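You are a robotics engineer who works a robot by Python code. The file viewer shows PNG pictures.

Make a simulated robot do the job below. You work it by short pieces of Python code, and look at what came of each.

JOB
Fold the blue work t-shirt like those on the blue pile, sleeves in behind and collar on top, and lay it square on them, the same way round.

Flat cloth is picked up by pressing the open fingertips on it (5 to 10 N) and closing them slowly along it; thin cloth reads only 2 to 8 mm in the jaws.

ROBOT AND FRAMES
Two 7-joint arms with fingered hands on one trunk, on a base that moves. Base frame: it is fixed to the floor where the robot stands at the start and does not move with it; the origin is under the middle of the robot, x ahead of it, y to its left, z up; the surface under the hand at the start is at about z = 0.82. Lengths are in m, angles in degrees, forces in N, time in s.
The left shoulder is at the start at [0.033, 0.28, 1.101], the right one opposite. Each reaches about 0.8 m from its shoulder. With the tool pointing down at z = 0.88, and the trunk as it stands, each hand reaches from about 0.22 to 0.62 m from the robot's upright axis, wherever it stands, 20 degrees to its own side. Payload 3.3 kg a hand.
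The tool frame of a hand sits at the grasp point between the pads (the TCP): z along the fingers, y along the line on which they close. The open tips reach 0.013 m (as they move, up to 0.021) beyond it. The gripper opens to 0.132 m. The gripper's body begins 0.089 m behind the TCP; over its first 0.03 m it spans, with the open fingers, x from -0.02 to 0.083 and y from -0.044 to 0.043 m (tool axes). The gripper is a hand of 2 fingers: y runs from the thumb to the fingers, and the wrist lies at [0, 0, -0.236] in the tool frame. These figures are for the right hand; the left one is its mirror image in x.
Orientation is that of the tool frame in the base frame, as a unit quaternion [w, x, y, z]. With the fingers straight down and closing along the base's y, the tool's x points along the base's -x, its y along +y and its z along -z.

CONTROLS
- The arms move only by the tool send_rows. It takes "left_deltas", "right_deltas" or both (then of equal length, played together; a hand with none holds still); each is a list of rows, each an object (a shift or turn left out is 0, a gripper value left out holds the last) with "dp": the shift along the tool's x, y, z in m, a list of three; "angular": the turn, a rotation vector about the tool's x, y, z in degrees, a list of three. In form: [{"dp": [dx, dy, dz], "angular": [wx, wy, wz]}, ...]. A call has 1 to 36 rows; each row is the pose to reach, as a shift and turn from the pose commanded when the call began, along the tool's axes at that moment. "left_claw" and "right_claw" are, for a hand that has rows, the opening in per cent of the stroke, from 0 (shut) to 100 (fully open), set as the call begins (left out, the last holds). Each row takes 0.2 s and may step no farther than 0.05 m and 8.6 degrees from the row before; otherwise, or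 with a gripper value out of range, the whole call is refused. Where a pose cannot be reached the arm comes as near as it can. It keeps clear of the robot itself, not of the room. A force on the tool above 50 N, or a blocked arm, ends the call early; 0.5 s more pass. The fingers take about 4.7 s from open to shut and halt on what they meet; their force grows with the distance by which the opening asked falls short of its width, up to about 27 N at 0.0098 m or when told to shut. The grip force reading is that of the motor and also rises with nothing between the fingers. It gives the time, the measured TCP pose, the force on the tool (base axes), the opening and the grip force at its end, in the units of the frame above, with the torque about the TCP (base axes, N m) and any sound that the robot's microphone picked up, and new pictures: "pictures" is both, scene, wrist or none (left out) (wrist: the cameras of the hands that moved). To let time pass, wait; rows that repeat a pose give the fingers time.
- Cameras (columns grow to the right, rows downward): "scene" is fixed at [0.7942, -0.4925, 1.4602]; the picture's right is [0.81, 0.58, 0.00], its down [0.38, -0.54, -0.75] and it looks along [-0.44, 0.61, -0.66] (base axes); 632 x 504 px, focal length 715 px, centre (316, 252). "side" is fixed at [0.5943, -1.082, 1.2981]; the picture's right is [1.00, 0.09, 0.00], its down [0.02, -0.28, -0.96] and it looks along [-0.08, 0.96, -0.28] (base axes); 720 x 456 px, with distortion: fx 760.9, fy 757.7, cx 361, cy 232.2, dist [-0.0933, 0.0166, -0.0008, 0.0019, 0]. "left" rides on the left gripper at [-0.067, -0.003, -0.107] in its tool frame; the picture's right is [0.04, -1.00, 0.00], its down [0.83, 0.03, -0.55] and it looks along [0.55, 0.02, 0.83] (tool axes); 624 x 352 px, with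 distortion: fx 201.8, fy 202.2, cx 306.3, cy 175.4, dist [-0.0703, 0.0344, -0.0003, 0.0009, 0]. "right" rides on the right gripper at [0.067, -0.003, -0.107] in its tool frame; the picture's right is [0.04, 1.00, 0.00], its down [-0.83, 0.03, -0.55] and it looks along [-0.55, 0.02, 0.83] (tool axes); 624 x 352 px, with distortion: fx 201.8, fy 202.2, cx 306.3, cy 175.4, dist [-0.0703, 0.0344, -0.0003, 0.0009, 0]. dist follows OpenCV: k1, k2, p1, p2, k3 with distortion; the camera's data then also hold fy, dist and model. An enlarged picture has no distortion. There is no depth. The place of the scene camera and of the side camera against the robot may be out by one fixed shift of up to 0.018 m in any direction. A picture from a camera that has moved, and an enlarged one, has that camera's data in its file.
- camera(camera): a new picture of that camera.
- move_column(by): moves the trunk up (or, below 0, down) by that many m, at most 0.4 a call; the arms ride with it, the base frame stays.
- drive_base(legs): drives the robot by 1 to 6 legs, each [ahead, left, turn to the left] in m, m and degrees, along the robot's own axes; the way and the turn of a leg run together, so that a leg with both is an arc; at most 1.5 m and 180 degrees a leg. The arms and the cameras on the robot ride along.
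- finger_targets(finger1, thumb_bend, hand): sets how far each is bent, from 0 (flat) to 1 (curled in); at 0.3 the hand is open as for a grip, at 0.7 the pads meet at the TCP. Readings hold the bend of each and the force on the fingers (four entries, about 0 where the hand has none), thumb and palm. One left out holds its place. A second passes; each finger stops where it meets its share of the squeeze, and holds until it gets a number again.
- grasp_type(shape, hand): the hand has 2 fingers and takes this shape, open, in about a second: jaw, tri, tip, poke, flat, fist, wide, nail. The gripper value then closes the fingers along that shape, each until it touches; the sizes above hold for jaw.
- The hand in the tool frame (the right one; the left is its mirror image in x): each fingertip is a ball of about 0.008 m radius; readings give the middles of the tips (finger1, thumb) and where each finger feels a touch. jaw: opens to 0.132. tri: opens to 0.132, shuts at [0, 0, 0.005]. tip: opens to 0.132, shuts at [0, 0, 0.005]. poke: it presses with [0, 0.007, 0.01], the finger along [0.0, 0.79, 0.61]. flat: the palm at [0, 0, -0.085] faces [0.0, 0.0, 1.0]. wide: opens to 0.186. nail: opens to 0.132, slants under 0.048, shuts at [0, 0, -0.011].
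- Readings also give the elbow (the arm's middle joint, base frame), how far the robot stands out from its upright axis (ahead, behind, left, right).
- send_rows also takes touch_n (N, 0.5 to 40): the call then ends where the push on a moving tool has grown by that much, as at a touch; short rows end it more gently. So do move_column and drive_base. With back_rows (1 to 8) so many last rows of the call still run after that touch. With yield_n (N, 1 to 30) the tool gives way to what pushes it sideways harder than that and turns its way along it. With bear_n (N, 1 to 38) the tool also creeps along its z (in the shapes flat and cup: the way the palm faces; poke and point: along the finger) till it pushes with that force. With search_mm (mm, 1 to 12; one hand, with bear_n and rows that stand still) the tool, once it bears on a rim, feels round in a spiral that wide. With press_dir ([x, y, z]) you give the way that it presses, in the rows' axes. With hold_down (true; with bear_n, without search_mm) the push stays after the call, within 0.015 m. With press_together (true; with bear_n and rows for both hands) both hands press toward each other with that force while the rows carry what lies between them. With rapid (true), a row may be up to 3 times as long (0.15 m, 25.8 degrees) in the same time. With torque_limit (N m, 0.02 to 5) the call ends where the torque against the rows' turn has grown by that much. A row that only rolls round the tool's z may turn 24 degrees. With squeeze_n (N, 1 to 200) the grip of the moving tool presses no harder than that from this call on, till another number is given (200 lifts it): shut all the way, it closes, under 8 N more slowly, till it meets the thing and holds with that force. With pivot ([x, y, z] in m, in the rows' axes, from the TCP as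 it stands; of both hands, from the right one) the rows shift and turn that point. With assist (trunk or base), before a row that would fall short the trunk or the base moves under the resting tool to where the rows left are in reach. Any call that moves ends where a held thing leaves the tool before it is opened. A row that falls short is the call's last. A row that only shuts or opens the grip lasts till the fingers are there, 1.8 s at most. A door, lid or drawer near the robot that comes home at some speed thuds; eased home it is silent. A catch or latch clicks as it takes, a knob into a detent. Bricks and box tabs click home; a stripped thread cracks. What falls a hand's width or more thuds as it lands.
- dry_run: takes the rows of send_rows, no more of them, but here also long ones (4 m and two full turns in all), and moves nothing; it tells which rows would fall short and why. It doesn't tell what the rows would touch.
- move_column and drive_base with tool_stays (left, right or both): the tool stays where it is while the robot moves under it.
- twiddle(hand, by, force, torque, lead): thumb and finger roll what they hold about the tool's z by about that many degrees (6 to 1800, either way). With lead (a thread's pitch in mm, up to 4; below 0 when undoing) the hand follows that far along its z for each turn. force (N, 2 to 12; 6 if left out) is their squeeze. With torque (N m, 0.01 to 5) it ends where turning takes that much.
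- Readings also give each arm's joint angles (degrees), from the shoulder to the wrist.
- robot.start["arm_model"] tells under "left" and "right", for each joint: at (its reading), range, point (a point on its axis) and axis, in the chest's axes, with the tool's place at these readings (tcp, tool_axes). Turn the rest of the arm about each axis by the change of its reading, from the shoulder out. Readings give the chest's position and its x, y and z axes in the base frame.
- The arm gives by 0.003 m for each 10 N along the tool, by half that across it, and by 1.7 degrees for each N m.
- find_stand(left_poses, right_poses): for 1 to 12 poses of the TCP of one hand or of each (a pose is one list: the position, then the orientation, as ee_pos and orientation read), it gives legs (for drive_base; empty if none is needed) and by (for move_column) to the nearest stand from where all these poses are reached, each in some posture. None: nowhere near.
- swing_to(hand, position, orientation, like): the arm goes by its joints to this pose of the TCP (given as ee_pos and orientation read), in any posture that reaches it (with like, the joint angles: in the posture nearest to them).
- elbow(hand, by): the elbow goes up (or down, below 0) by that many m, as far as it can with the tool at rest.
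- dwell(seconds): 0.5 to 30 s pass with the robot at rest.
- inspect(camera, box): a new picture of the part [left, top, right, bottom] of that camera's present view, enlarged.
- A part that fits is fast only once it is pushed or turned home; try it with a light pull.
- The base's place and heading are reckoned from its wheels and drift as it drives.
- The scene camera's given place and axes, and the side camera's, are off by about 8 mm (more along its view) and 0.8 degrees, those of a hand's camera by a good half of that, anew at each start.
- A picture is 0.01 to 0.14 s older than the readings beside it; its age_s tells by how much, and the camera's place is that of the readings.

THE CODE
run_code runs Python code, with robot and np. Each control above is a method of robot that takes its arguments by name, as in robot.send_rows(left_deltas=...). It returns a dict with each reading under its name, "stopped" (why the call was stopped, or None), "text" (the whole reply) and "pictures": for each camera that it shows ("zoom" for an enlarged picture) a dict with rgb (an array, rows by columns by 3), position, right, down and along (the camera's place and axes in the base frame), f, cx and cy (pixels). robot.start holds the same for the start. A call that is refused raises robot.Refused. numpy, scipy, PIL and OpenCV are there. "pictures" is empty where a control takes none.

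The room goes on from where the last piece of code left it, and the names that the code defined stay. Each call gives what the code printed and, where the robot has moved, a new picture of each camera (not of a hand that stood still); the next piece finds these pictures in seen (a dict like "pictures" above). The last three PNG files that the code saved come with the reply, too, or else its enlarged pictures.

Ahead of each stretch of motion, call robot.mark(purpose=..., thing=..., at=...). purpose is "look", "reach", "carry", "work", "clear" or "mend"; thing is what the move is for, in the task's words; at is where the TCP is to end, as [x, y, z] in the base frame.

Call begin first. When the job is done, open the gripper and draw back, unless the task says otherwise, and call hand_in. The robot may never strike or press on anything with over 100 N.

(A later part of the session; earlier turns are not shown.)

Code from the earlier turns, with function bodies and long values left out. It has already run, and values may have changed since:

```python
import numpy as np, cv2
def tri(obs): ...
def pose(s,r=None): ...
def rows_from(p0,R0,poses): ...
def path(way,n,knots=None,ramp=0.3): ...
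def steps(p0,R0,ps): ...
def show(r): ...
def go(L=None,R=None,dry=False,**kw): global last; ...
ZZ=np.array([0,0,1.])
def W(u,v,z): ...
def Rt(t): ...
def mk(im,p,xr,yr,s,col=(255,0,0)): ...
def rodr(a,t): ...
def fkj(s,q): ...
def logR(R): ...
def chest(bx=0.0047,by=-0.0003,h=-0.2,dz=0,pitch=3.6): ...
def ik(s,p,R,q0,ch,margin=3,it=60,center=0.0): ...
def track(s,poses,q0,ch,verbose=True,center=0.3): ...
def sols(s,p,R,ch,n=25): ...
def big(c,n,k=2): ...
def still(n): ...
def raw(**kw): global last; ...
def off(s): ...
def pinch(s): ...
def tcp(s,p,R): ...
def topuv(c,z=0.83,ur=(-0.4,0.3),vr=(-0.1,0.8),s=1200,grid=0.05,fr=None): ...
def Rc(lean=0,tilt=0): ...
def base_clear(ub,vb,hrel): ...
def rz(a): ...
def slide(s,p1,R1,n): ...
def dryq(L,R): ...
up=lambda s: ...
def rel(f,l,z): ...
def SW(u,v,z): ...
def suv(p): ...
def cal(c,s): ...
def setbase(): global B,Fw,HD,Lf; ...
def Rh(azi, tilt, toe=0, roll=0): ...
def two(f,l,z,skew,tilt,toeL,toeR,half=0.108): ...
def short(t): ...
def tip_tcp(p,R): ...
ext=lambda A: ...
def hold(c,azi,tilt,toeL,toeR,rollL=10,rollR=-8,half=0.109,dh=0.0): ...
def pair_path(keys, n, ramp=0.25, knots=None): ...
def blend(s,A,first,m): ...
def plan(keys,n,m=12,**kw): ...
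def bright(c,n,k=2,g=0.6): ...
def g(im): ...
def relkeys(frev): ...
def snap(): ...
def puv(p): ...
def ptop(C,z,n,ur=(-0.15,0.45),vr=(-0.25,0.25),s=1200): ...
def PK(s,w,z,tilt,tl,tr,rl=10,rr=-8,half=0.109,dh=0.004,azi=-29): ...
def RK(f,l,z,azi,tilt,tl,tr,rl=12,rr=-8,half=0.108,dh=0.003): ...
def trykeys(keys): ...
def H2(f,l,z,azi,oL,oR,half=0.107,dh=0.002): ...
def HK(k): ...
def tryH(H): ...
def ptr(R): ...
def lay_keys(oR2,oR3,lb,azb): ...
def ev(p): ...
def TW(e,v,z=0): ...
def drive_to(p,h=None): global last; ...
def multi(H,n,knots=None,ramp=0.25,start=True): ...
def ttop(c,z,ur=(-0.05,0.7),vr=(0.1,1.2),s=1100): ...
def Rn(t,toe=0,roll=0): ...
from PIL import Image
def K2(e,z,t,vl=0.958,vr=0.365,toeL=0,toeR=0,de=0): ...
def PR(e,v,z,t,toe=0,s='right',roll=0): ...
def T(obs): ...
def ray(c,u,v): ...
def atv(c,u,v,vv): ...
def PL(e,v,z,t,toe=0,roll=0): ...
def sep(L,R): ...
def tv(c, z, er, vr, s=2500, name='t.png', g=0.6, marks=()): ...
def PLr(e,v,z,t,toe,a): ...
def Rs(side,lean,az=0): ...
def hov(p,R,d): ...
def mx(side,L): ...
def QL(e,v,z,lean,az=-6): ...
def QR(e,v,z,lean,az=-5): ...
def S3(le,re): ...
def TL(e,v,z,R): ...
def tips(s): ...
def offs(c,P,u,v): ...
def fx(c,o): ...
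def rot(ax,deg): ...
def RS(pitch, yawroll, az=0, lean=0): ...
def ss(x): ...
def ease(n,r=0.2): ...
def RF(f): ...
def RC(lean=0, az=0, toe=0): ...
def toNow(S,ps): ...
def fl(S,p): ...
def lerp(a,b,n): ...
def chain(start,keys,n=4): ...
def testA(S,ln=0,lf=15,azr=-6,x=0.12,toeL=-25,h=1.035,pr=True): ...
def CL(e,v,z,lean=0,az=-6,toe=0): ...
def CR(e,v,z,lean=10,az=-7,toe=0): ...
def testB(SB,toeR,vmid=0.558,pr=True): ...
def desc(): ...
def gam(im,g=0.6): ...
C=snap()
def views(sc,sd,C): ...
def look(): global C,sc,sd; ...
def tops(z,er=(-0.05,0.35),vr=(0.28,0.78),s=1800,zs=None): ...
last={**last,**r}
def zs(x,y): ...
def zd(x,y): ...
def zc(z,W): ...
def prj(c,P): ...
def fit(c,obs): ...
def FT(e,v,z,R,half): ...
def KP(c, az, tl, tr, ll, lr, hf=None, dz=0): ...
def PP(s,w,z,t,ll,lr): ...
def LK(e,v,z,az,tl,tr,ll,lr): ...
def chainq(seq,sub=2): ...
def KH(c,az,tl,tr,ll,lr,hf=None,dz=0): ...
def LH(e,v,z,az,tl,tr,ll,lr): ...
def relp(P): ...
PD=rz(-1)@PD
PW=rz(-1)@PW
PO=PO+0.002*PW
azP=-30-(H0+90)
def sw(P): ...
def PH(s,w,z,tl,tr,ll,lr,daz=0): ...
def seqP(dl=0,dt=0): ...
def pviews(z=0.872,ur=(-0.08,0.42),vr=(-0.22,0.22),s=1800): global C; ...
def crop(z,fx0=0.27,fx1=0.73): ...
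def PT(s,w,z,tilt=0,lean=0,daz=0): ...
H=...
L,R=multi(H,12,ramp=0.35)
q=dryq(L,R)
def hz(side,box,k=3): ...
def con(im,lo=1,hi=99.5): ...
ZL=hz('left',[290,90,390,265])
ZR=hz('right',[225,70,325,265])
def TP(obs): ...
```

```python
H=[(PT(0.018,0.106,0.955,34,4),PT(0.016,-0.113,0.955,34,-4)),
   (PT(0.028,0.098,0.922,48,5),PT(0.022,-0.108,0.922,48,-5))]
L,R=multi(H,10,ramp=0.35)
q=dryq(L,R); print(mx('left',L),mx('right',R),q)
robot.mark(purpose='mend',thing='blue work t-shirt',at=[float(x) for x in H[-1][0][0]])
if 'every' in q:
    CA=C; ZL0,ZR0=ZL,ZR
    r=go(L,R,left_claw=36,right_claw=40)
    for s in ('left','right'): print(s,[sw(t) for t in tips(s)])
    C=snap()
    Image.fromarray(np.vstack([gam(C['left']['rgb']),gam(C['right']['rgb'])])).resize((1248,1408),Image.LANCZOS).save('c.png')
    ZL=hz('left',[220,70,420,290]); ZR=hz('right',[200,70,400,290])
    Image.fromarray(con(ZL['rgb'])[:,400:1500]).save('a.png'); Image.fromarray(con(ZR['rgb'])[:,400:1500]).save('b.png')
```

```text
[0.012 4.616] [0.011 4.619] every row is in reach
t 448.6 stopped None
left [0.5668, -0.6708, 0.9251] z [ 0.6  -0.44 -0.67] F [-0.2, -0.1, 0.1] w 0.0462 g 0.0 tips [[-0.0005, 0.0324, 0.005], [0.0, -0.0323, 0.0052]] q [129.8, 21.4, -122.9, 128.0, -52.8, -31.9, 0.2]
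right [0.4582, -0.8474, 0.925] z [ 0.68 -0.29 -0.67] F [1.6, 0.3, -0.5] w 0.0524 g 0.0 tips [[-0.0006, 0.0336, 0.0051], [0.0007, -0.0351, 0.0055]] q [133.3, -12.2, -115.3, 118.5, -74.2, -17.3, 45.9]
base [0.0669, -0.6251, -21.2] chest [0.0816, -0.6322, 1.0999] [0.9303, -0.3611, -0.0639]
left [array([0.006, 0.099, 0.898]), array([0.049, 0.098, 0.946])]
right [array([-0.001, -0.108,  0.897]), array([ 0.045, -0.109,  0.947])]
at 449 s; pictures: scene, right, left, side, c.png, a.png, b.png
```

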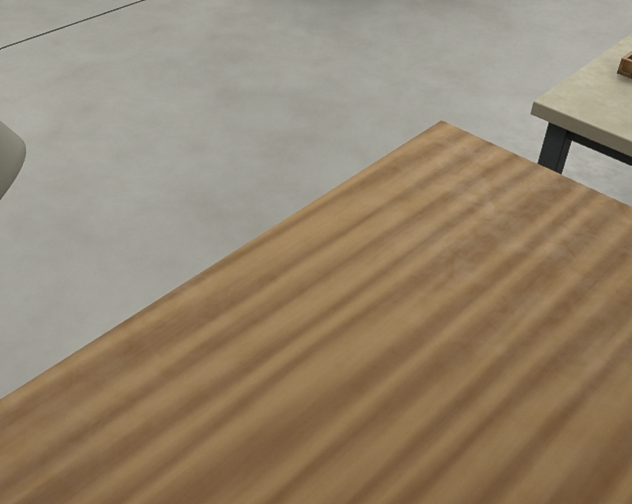

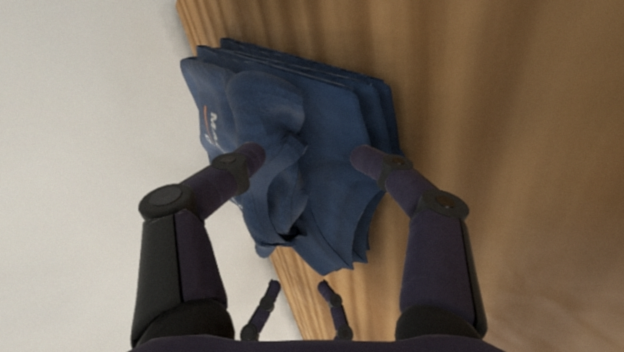

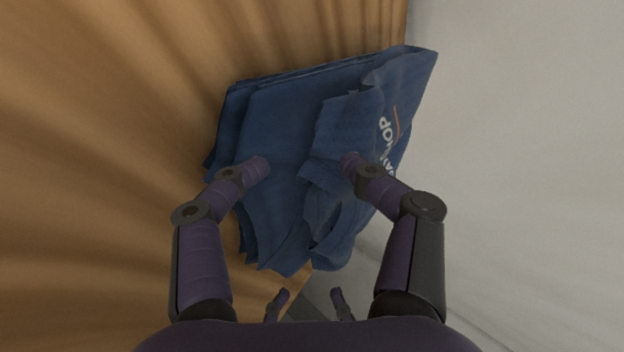

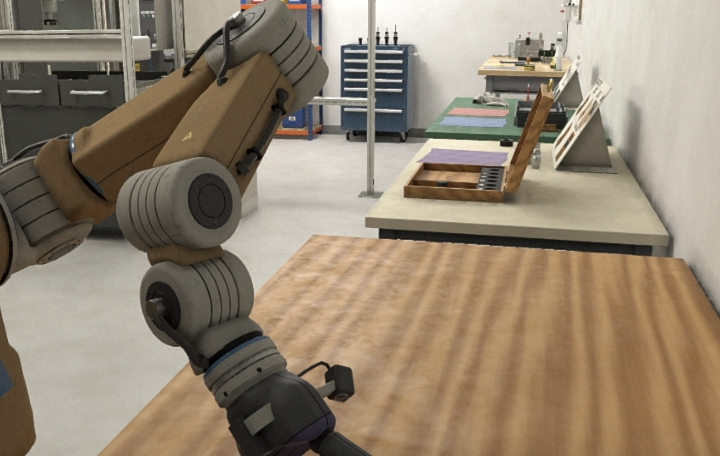

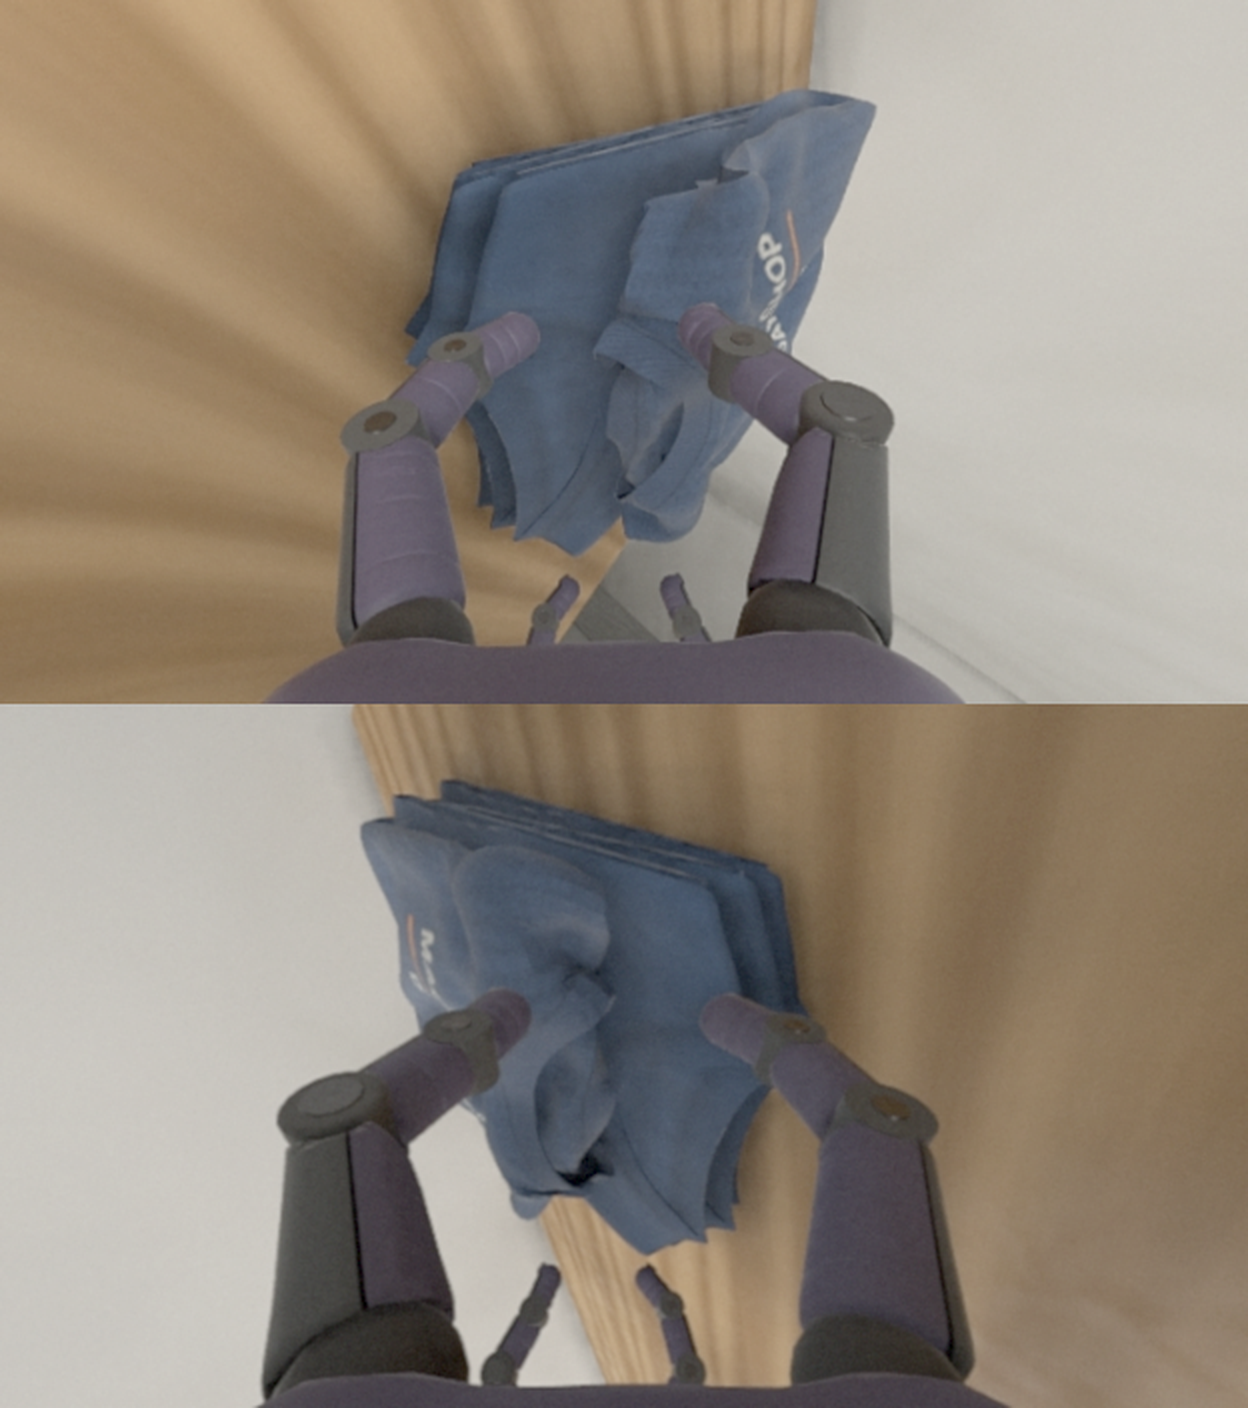

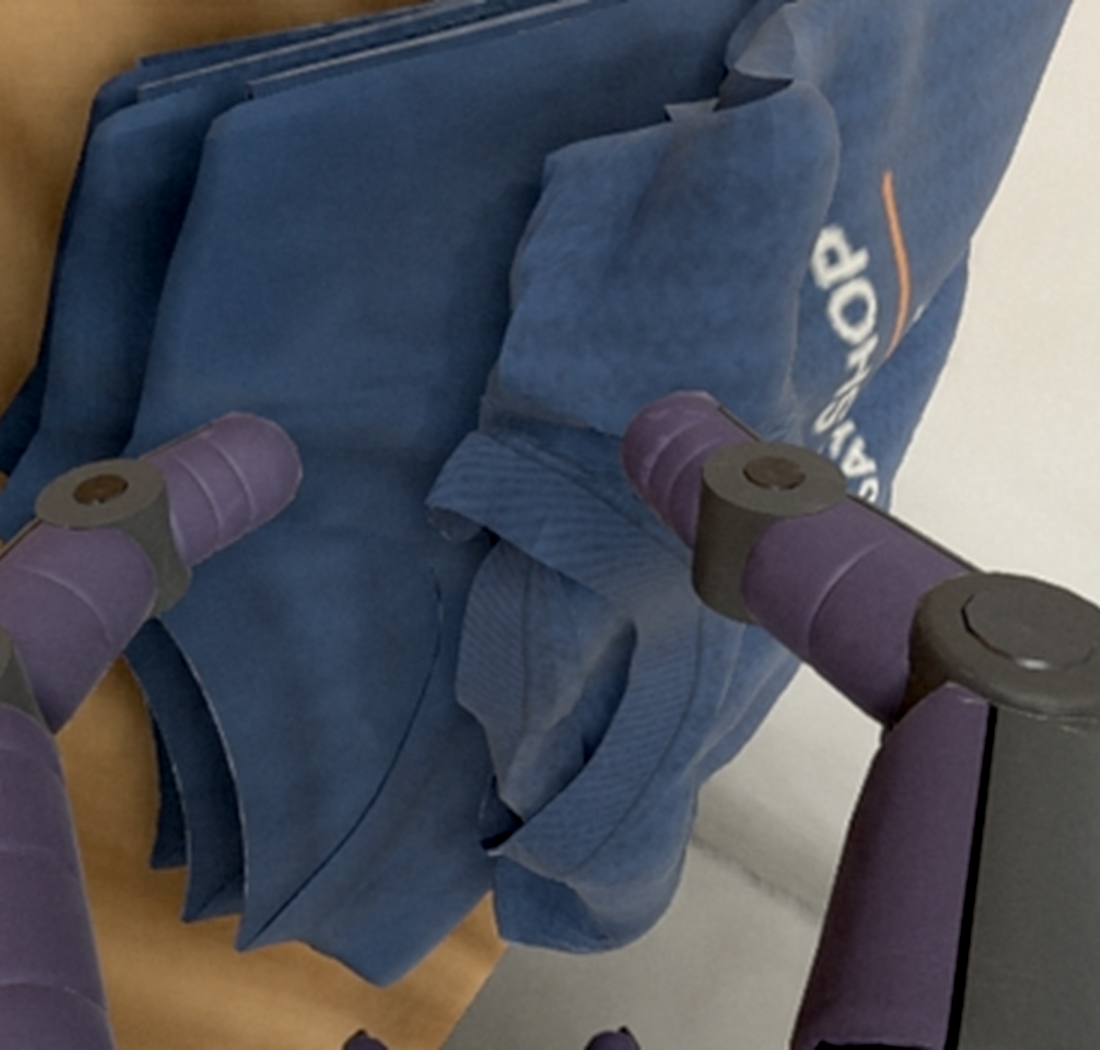

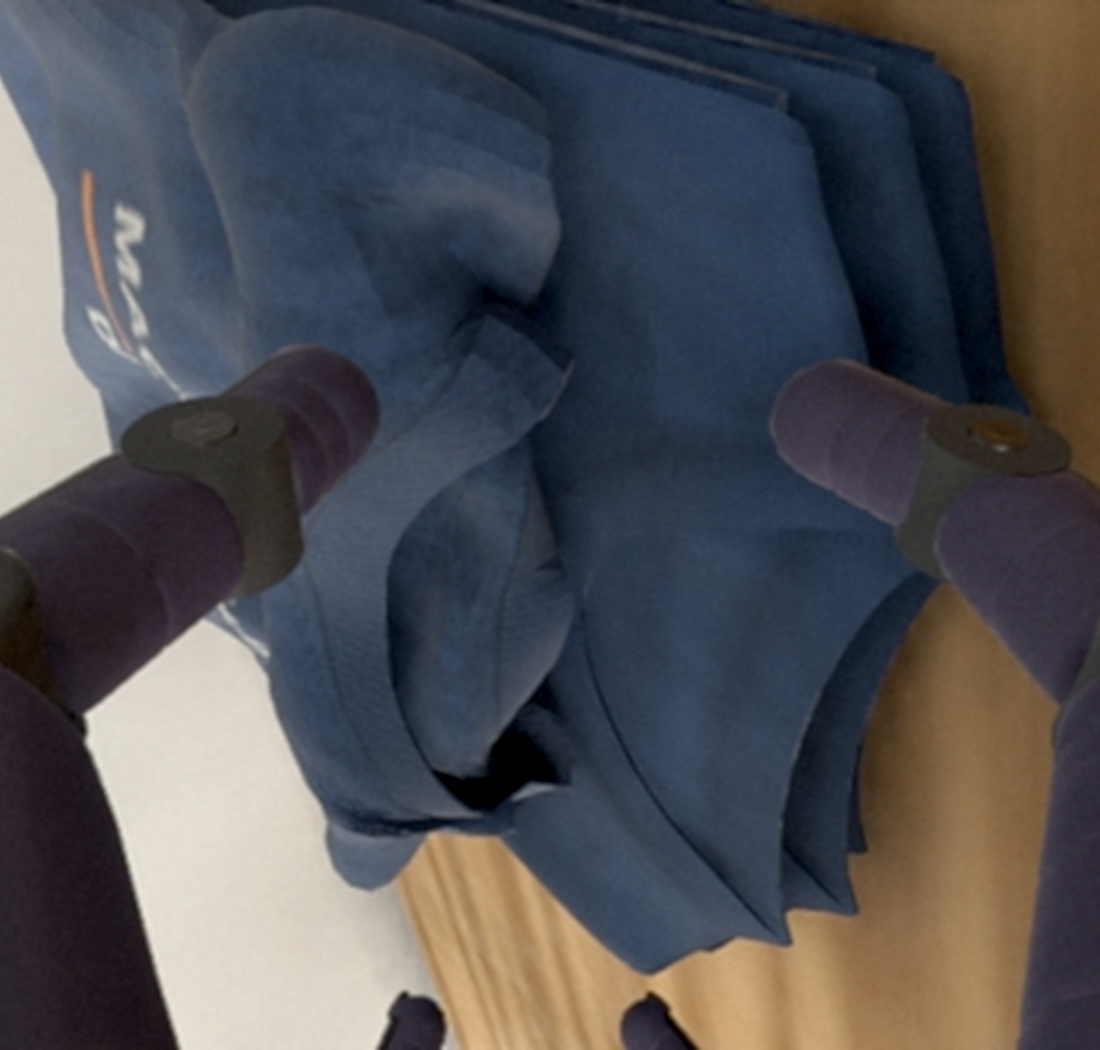

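```python
for nm,a,b in [('L corner',(370,95),(545,158)),('L seam inner',(265,297),(487,398)),('L seam mid',(315,190),(513,268)),('L tip',(200,402),(428,500)),('L band seam',(262,347),(472,432)),('L hump notch',(590,48),(795,82)),('back band',(232,610),(457,695))]:
    print(nm,TP([(ZL0,a[0]+500,a[1]),(ZL,b[0]+400,b[1])]))
for nm,a,b in [('R corner',(622,140),(548,110)),('R corner2',(625,190),(560,230)),('R notch',(553,300),(535,302)),('R band corner',(612,340),(572,362)),('R band seam',(550,305),(490,315)),('pile sh',(790,90),(800,120)),('pile tip',(822,797),(787,942))]:
    print(nm,TP([(ZR0,a[0]+500,a[1]),(ZR,b[0]+400,b[1])]))
print('pile L sh',TP([(ZL,215+400,125),(ZR,650+400,972)]),'pile R sh',TP([(ZL,380+400,985),(ZR,800+400,120)]),'pile tipR',TP([(ZL,240+400,948),(ZR,925+400,572)]))
print('R corner from L',TP([(ZL,500+400,938),(ZR,550+400,130)]),'R band',TP([(ZL,488+400,850),(ZR,550+400,410)]))
```

```text
L corner (array([0.096, 0.117, 0.884]), array([0., 0.]))
L seam inner (array([0.071, 0.078, 0.889]), array([0.002, 0.002]))
L seam mid (array([0.084, 0.099, 0.886]), array([0.001, 0.001]))
L tip (array([0.058, 0.054, 0.883]), array([0., 0.]))
L band seam (array([0.072, 0.065, 0.883]), array([0., 0.]))
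L hump notch (array([0.122, 0.131, 0.921]), array([0.001, 0.001]))
back band (array([ 0.061, -0.01 ,  0.884]), array([0.001, 0.001]))
R corner (array([ 0.06 , -0.129,  0.894]), array([0.002, 0.002]))
R corner2 (array([ 0.058, -0.115,  0.892]), array([0.003, 0.003]))
R notch (array([ 0.077, -0.088,  0.881]), array([0., 0.]))
R band corner (array([ 0.062, -0.081,  0.884]), array([0., 0.]))
R band seam (array([ 0.073, -0.092,  0.895]), array([0.001, 0.001]))
pile sh (array([ 0.031, -0.134,  0.868]), array([0.001, 0.001]))
pile tip (array([-0.009,  0.075,  0.86 ]), array([0., 0.]))
pile L sh (array([0.028, 0.137, 0.871]), array([0.003, 0.003])) pile R sh (array([ 0.027, -0.134,  0.872]), array([0.001, 0.001])) pile tipR (array([-0.009, -0.065,  0.864]), array([0.001, 0.001]))
R corner from L (array([ 0.062, -0.128,  0.893]), array([0.001, 0.001])) R band (array([ 0.06 , -0.075,  0.892]), array([0., 0.]))
at 449 s; pictures: none, as the robot has not moved
```

```python
def LT(s,w,z,tilt,lean,hf=0.0415,daz=0):
    R=RC(lean,azP+daz,tilt); y=R[:,1]*np.sign(R[:,1]@PD)   # toward the far (upper) finger
    return (PO+s*PD+w*PW+z*ZZ+hf*y-0.005*R[:,2],R)
H=[(LT(0.040,0.094,0.888,48,3),LT(0.032,-0.111,0.888,48,-3))]
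L,R=multi(H,6,ramp=0.35)
robot.mark(purpose='mend',thing='blue work t-shirt',at=[float(x) for x in H[-1][0][0]])
q=dryq(L,R); print(q)
if 'every' in q:
    r=go(L,R,left_claw=50,right_claw=50)
    pl,Rl=pose('left'); pr,Rr=pose('right')
    L=[(pl-0.002*i*ZZ,Rl) for i in range(1,8)]; R=[(pr-0.002*i*ZZ,Rr) for i in range(1,8)]
    r=go(L,R,touch_n=1.5)
    for s in ('left','right'): print(s,[sw(t) for t in tips(s)],last.get(s+'_touch'))
    print(r['text'][:600])
```

```text
every row is in reach
t 450.2 stopped None
left [0.5999, -0.6952, 0.9223] z [ 0.61 -0.43 -0.66] F [-0.2, 0.2, 0.1] w 0.066 g 0.0 tips [[-0.0005, 0.0412, 0.0057], [-0.0007, -0.0422, 0.0053]] q [126.0, 19.0, -122.5, 117.3, -50.5, -29.8, -6.4]
right [0.4899, -0.8694, 0.9225] z [ 0.67 -0.33 -0.66] F [1.8, 0.2, -1.0] w 0.0655 g 0.1 tips [[0.0001, 0.0409, 0.0051], [0.0001, -0.0411, 0.0044]] q [130.4, -10.3, -118.9, 110.4, -71.7, -17.9, 36.7]
base [0.067, -0.6251, -21.2] chest [0.0819, -0.6323, 1.0999] [0.9303, -0.3611, -0.0642]
t 451.2 stopped stopped in row 3 (right hand): the force on the tool changed by as much as was asked; the commanded pose now lies on the row's line, as far along as the tool got
left [0.5997, -0.6949, 0.9207] z [ 0.61 -0.43 -0.66] F [0.0, 0.1, 0.1] w 0.066 g 0.0 tips [[-0.0005, 0.0412, 0.0057], [-0.0007, -0.0422, 0.0053]] q [125.8, 19.1, -122.5, 117.4, -50.5, -30.1, -6.5]
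right [0.4902, -0.8698, 0.9202] z [ 0.67 -0.33 -0.67] F [1.6, 0.8, -0.5] w 0.0653 g 0.1 tips [[0.0001, 0.0409, 0.0051], [0.0001, -0.0411, 0.0044]] q [130.1, -10.3, -119.1, 110.3, -71.6, -18.3, 36.7]
base [0.067, -0.6251, -21.2] chest [0.0819, -0.6323, 1.0999] [0.9303, -0.3611, -0.0642]
left [array([0.041, 0.094, 0.886]), array([0.096, 0.095, 0.949])] [None, [0.0046, -0.0098, 0.0149]]
right [array([ 0.033, -0.112,  0.886]), array([ 0.087, -0.112,  0.948])] [[0.0024, 0.0472, 0.0104], None]
t: 451.2
left_ee_pos: [0.5997, -0.6949, 0.9207]
left_orientation: [0.18, -0.446, 0.796, -0.368]
left_force: [0.0, 0.1, 0.1]
left_wrist_torque: [-0.02, 0.01, -0.01]
left_width: 0.066
left_grasp_force: 0.0
left_shape: jaw
left_bend: [0.5, 0.5]
left_finger forces: [0.0, 0.0, 0.0, 0.0, 0.0, 0.2]
left_fingertips: [[-0.0005, 0.0412, 0.0057], [-0.0007, -0.0422, 0.0053]]
left_joint angles: [125.8, 19.1, -122.5, 117.4, -50.5, -30.1, -6.5]
left_elbow: [0.454, -0.399, 1.238]
right_ee_pos: [0.4902, -0.8698, 0.9202]
right_orientation: [0.224, -0.465, 0.785, -0.342]
right_force: [1.6, 0.8, -0.5]
right_wrist
at 451 s; pictures: scene, right, left, side
```

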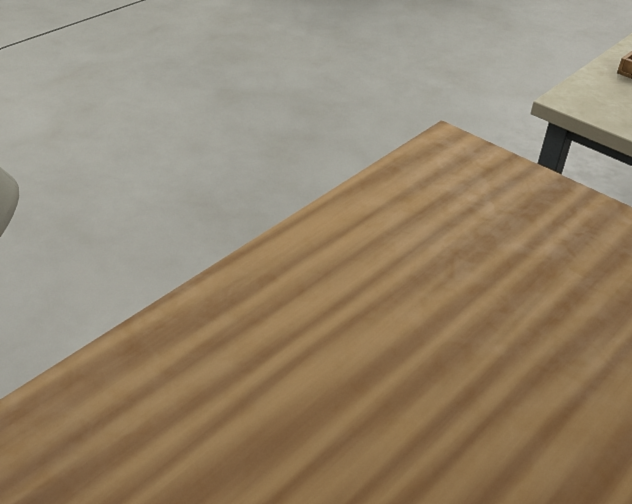

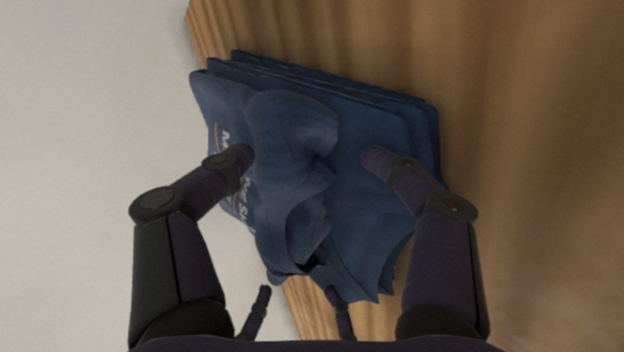

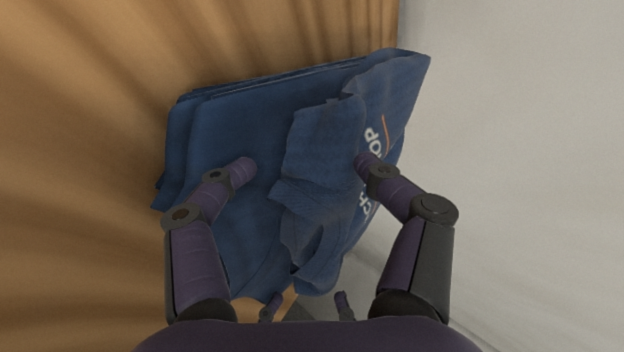

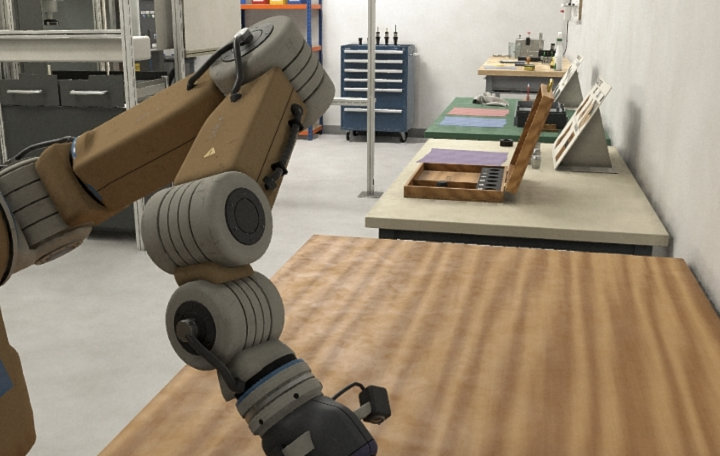

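```python
H=[(LT(0.080,0.087,0.8848,48,3),LT(0.070,-0.111,0.8858,48,-3))]
L,R=multi(H,9,ramp=0.3)
robot.mark(purpose='mend',thing='blue work t-shirt',at=[float(x) for x in H[-1][0][0]])
q=dryq(L,R); print(q)
def hzooms(bl=(210,70,410,290),br=(210,70,410,290)):
    global C,ZL,ZR
    C=snap()
    Image.fromarray(np.vstack([gam(C['left']['rgb']),gam(C['right']['rgb'])])).resize((1248,1408),Image.LANCZOS).save('c.png')
    ZL=hz('left',list(bl)); ZR=hz('right',list(br))
    Image.fromarray(con(ZL['rgb'])[:,400:1500]).save('a.png'); Image.fromarray(con(ZR['rgb'])[:,400:1500]).save('b.png')
if 'every' in q:
    r=go(L,R)
    for s in ('left','right'): print(s,[sw(t) for t in tips(s)],r.get(s+'_touch'))
    hzooms()
```

```text
every row is in reach
t 453.4 stopped None
left [0.6303, -0.7219, 0.9188] z [ 0.62 -0.41 -0.67] F [-0.3, 0.5, 1.6] w 0.0655 g 0.0 tips [[-0.0008, 0.0399, 0.0048], [-0.0007, -0.0422, 0.0053]] q [122.6, 15.6, -121.9, 105.4, -48.2, -25.5, -13.0]
right [0.5221, -0.8887, 0.9203] z [ 0.67 -0.33 -0.67] F [1.5, 0.5, -0.8] w 0.0658 g 0.1 tips [[0.0001, 0.0409, 0.0051], [0.0001, -0.0411, 0.0044]] q [127.7, -7.6, -121.7, 102.6, -67.3, -18.6, 26.5]
base [0.067, -0.6251, -21.2] chest [0.082, -0.6326, 1.0999] [0.9303, -0.3611, -0.0643]
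left [array([0.081, 0.087, 0.886]), array([0.137, 0.087, 0.946])] [[-0.001, 0.0471, 0.0095], None]
right [array([ 0.07 , -0.112,  0.886]), array([ 0.125, -0.112,  0.948])] None
at 453 s; pictures: scene, right, left, side, c.png, a.png, b.png
```

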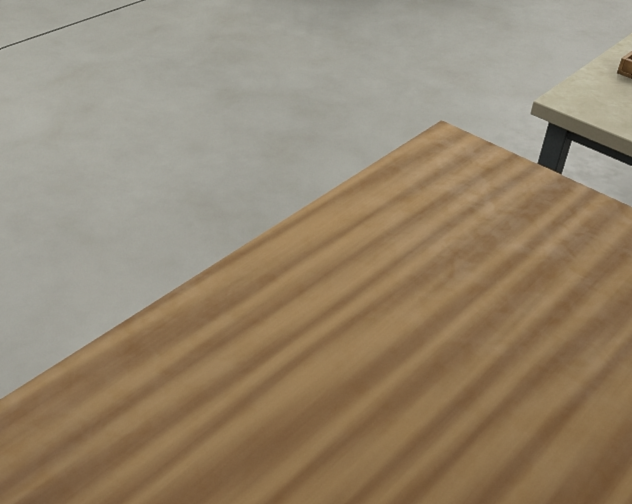

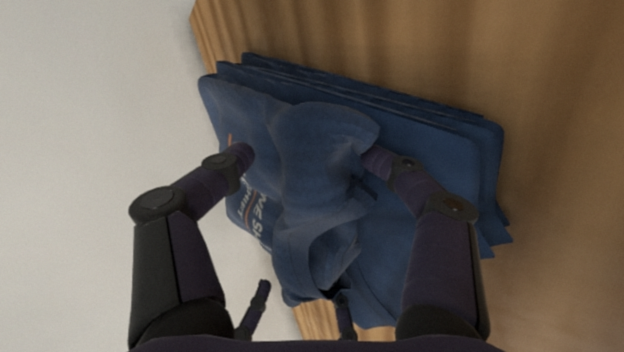

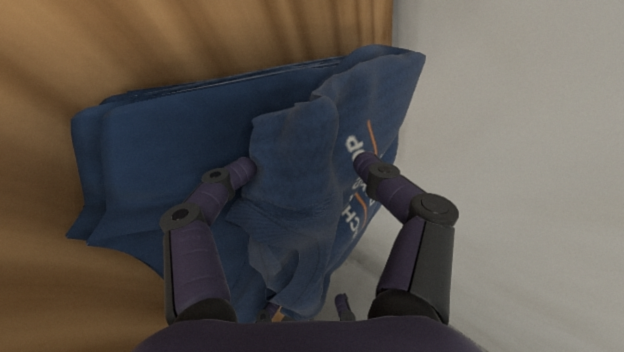

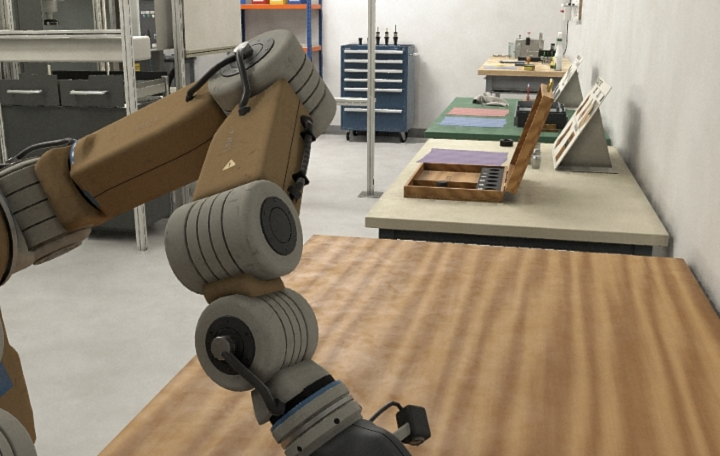

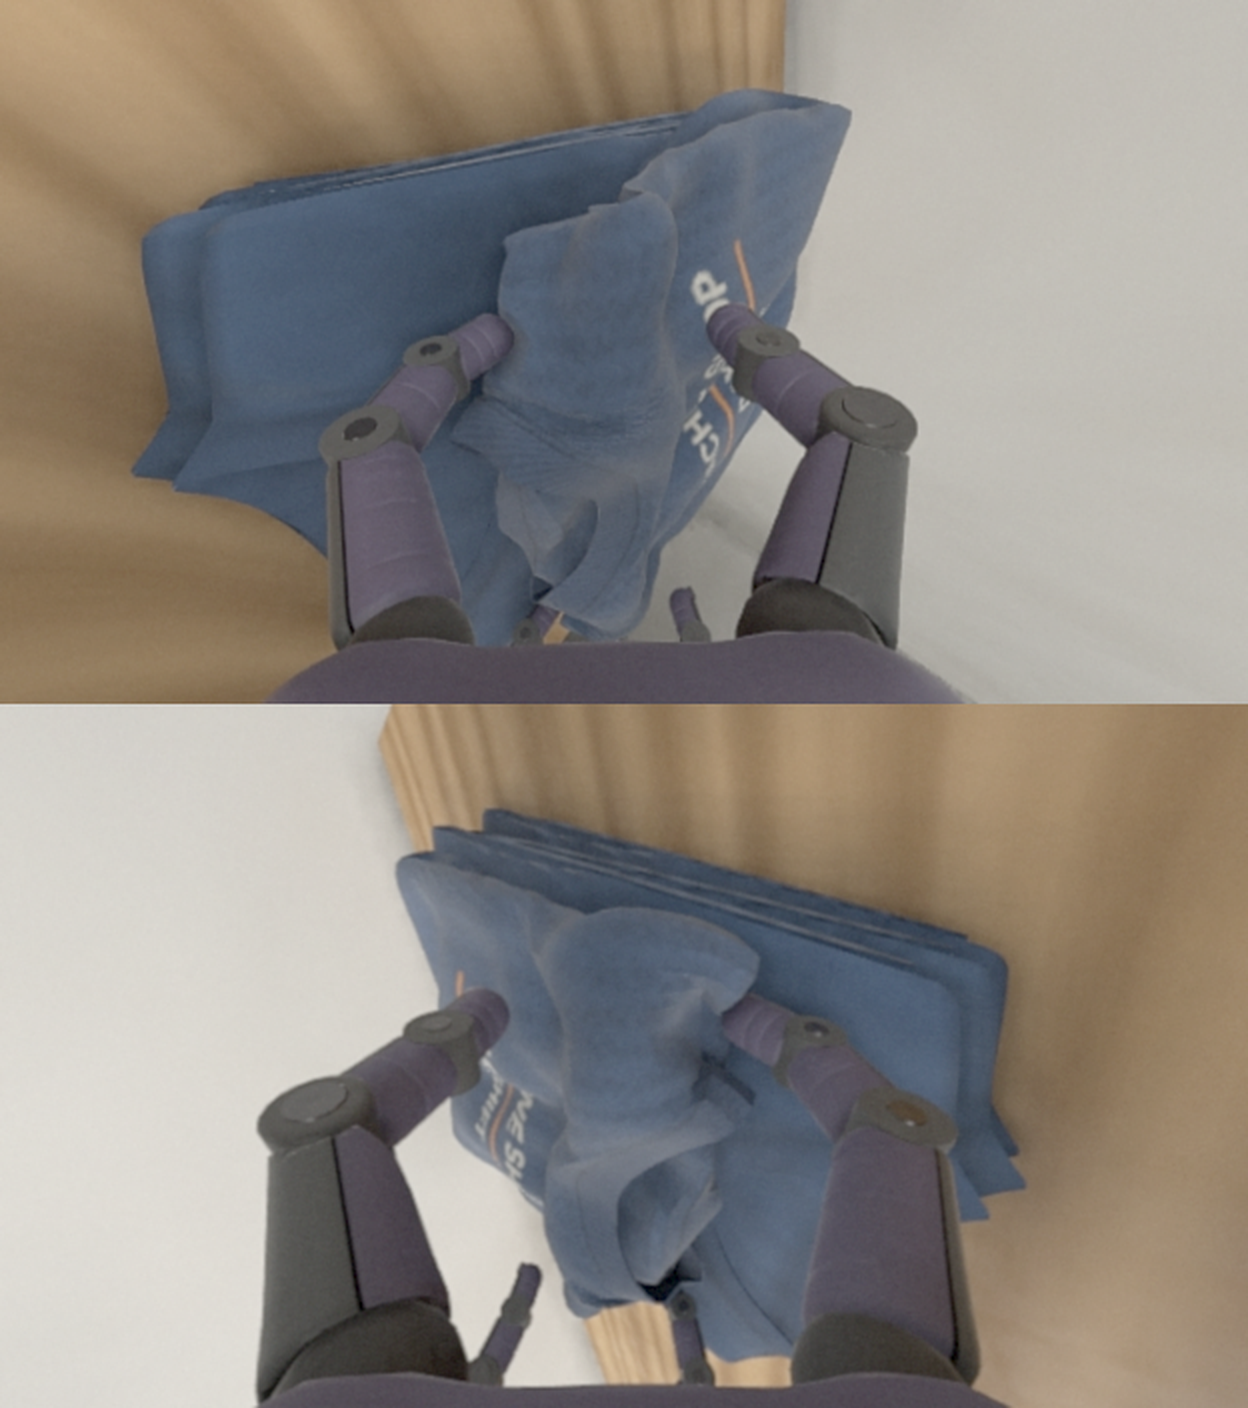

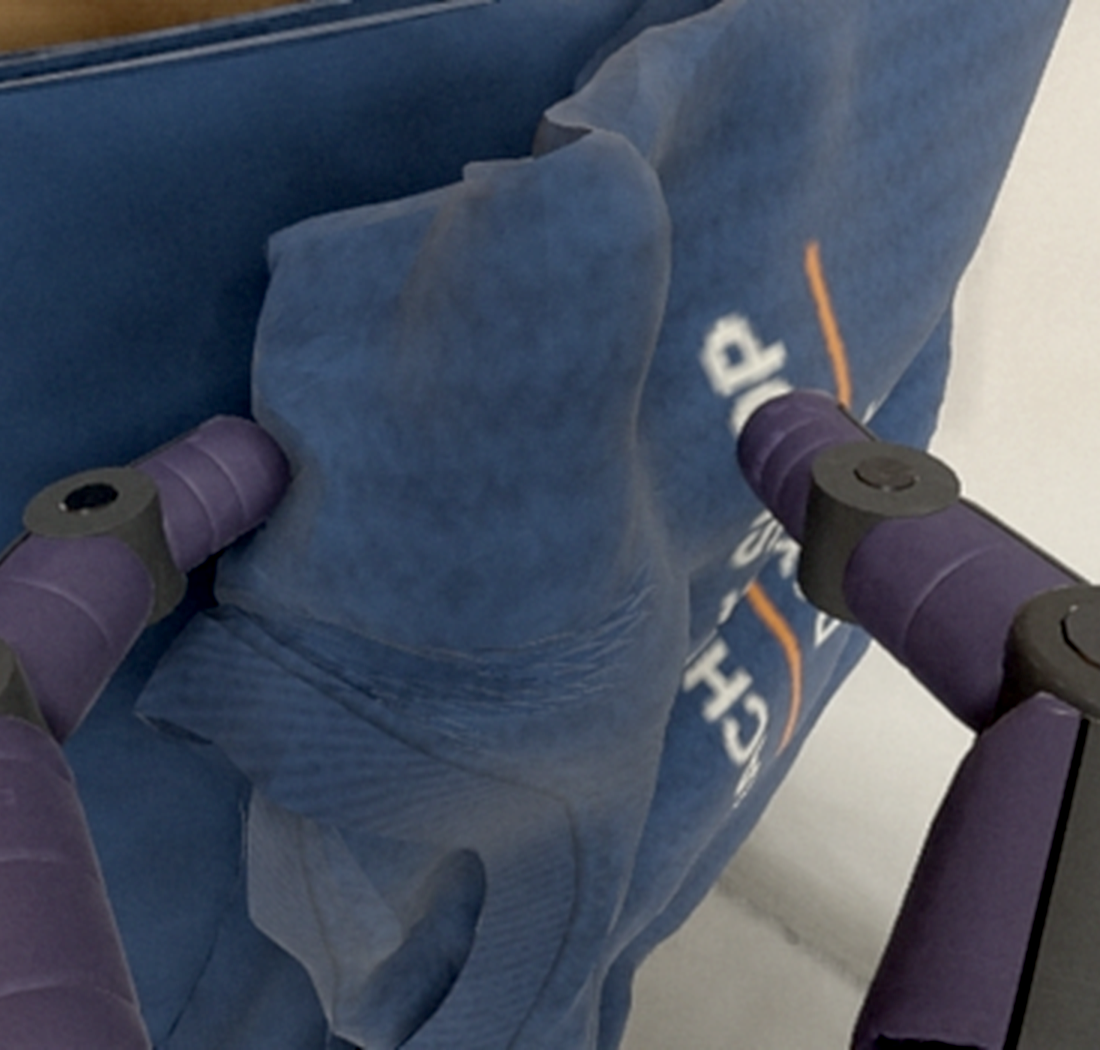

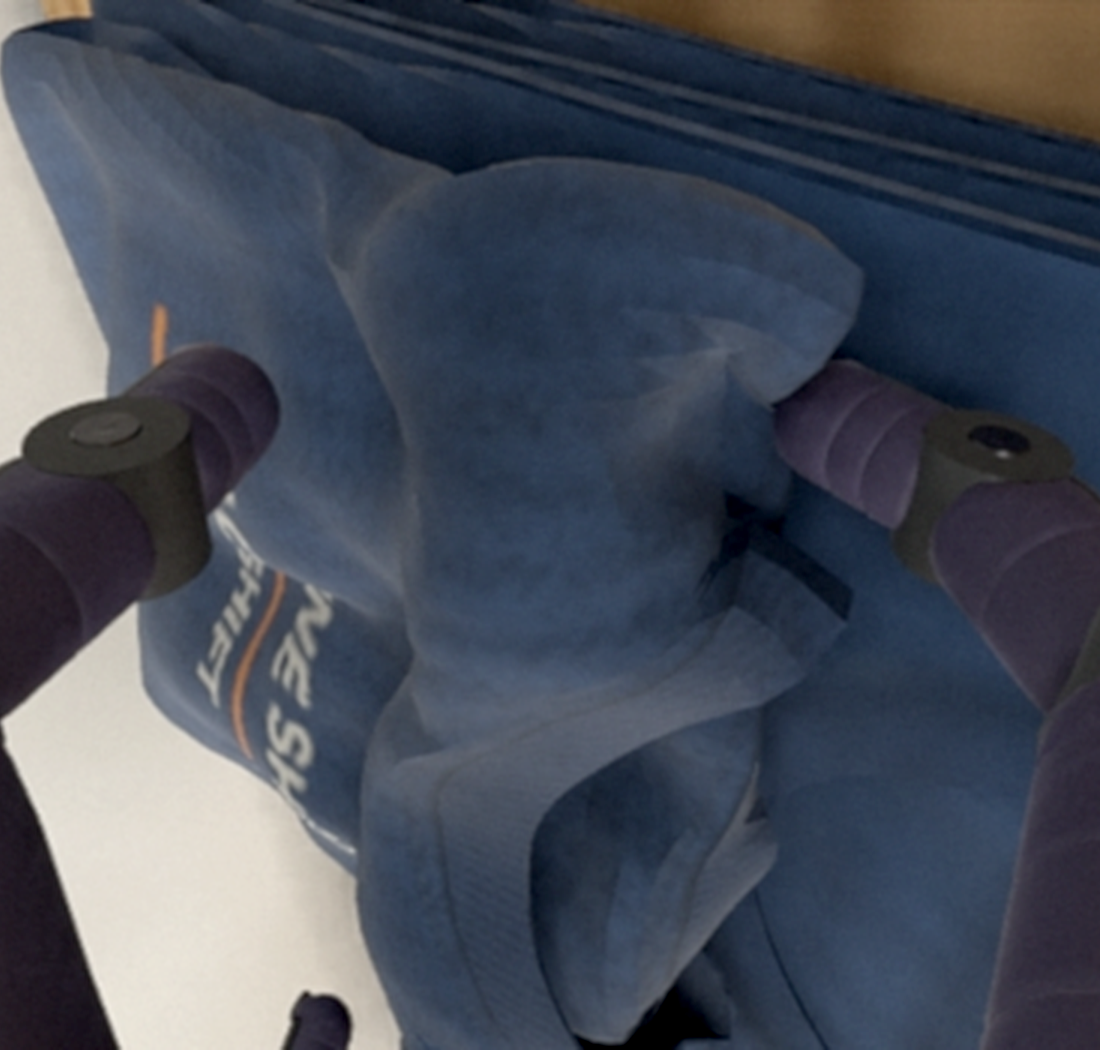

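```python
H=[(LT(0.076,0.086,0.897,47,3),LT(0.064,-0.109,0.899,47,-3)),
   (LT(0.083,0.085,0.909,45,3),LT(0.068,-0.105,0.914,45,-3)),
   (LT(0.097,0.085,0.905,43,3),LT(0.082,-0.103,0.911,43,-3)),
   (LT(0.105,0.085,0.894,42,3),LT(0.090,-0.103,0.900,42,-3))]
L,R=multi(H,11,ramp=0.2)
robot.mark(purpose='mend',thing='blue work t-shirt',at=[float(x) for x in H[-1][0][0]])
q=dryq(L,R); print(q)
if 'every' in q:
    r=go(L,R)
    for s in ('left','right'): print(s,[sw(t) for t in tips(s)],r.get(s+'_touch'))
    hzooms()
```

```text
every row is in reach
t 455.9 stopped None
left [0.6547, -0.7373, 0.9259] z [ 0.55 -0.39 -0.74] F [-0.3, 0.2, 0.6] w 0.0665 g 0.1 tips [[-0.0005, 0.0408, 0.0049], [-0.0007, -0.0422, 0.0053]] q [121.7, 13.5, -120.4, 92.1, -47.5, -12.3, -20.8]
right [0.5478, -0.8922, 0.9316] z [ 0.6  -0.29 -0.74] F [1.0, 0.8, -0.1] w 0.0658 g 0.0 tips [[0.0001, 0.0409, 0.0051], [0.0001, -0.0411, 0.0044]] q [127.0, -5.2, -120.3, 91.0, -63.5, -8.8, 13.4]
base [0.0669, -0.6251, -21.2] chest [0.0824, -0.6327, 1.0999] [0.9303, -0.3611, -0.0647]
left [array([0.106, 0.085, 0.895]), array([0.168, 0.086, 0.95 ])] None
right [array([ 0.091, -0.102,  0.9  ]), array([ 0.151, -0.103,  0.956])] None
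at 456 s; pictures: scene, right, left, side, c.png, a.png, b.png
```

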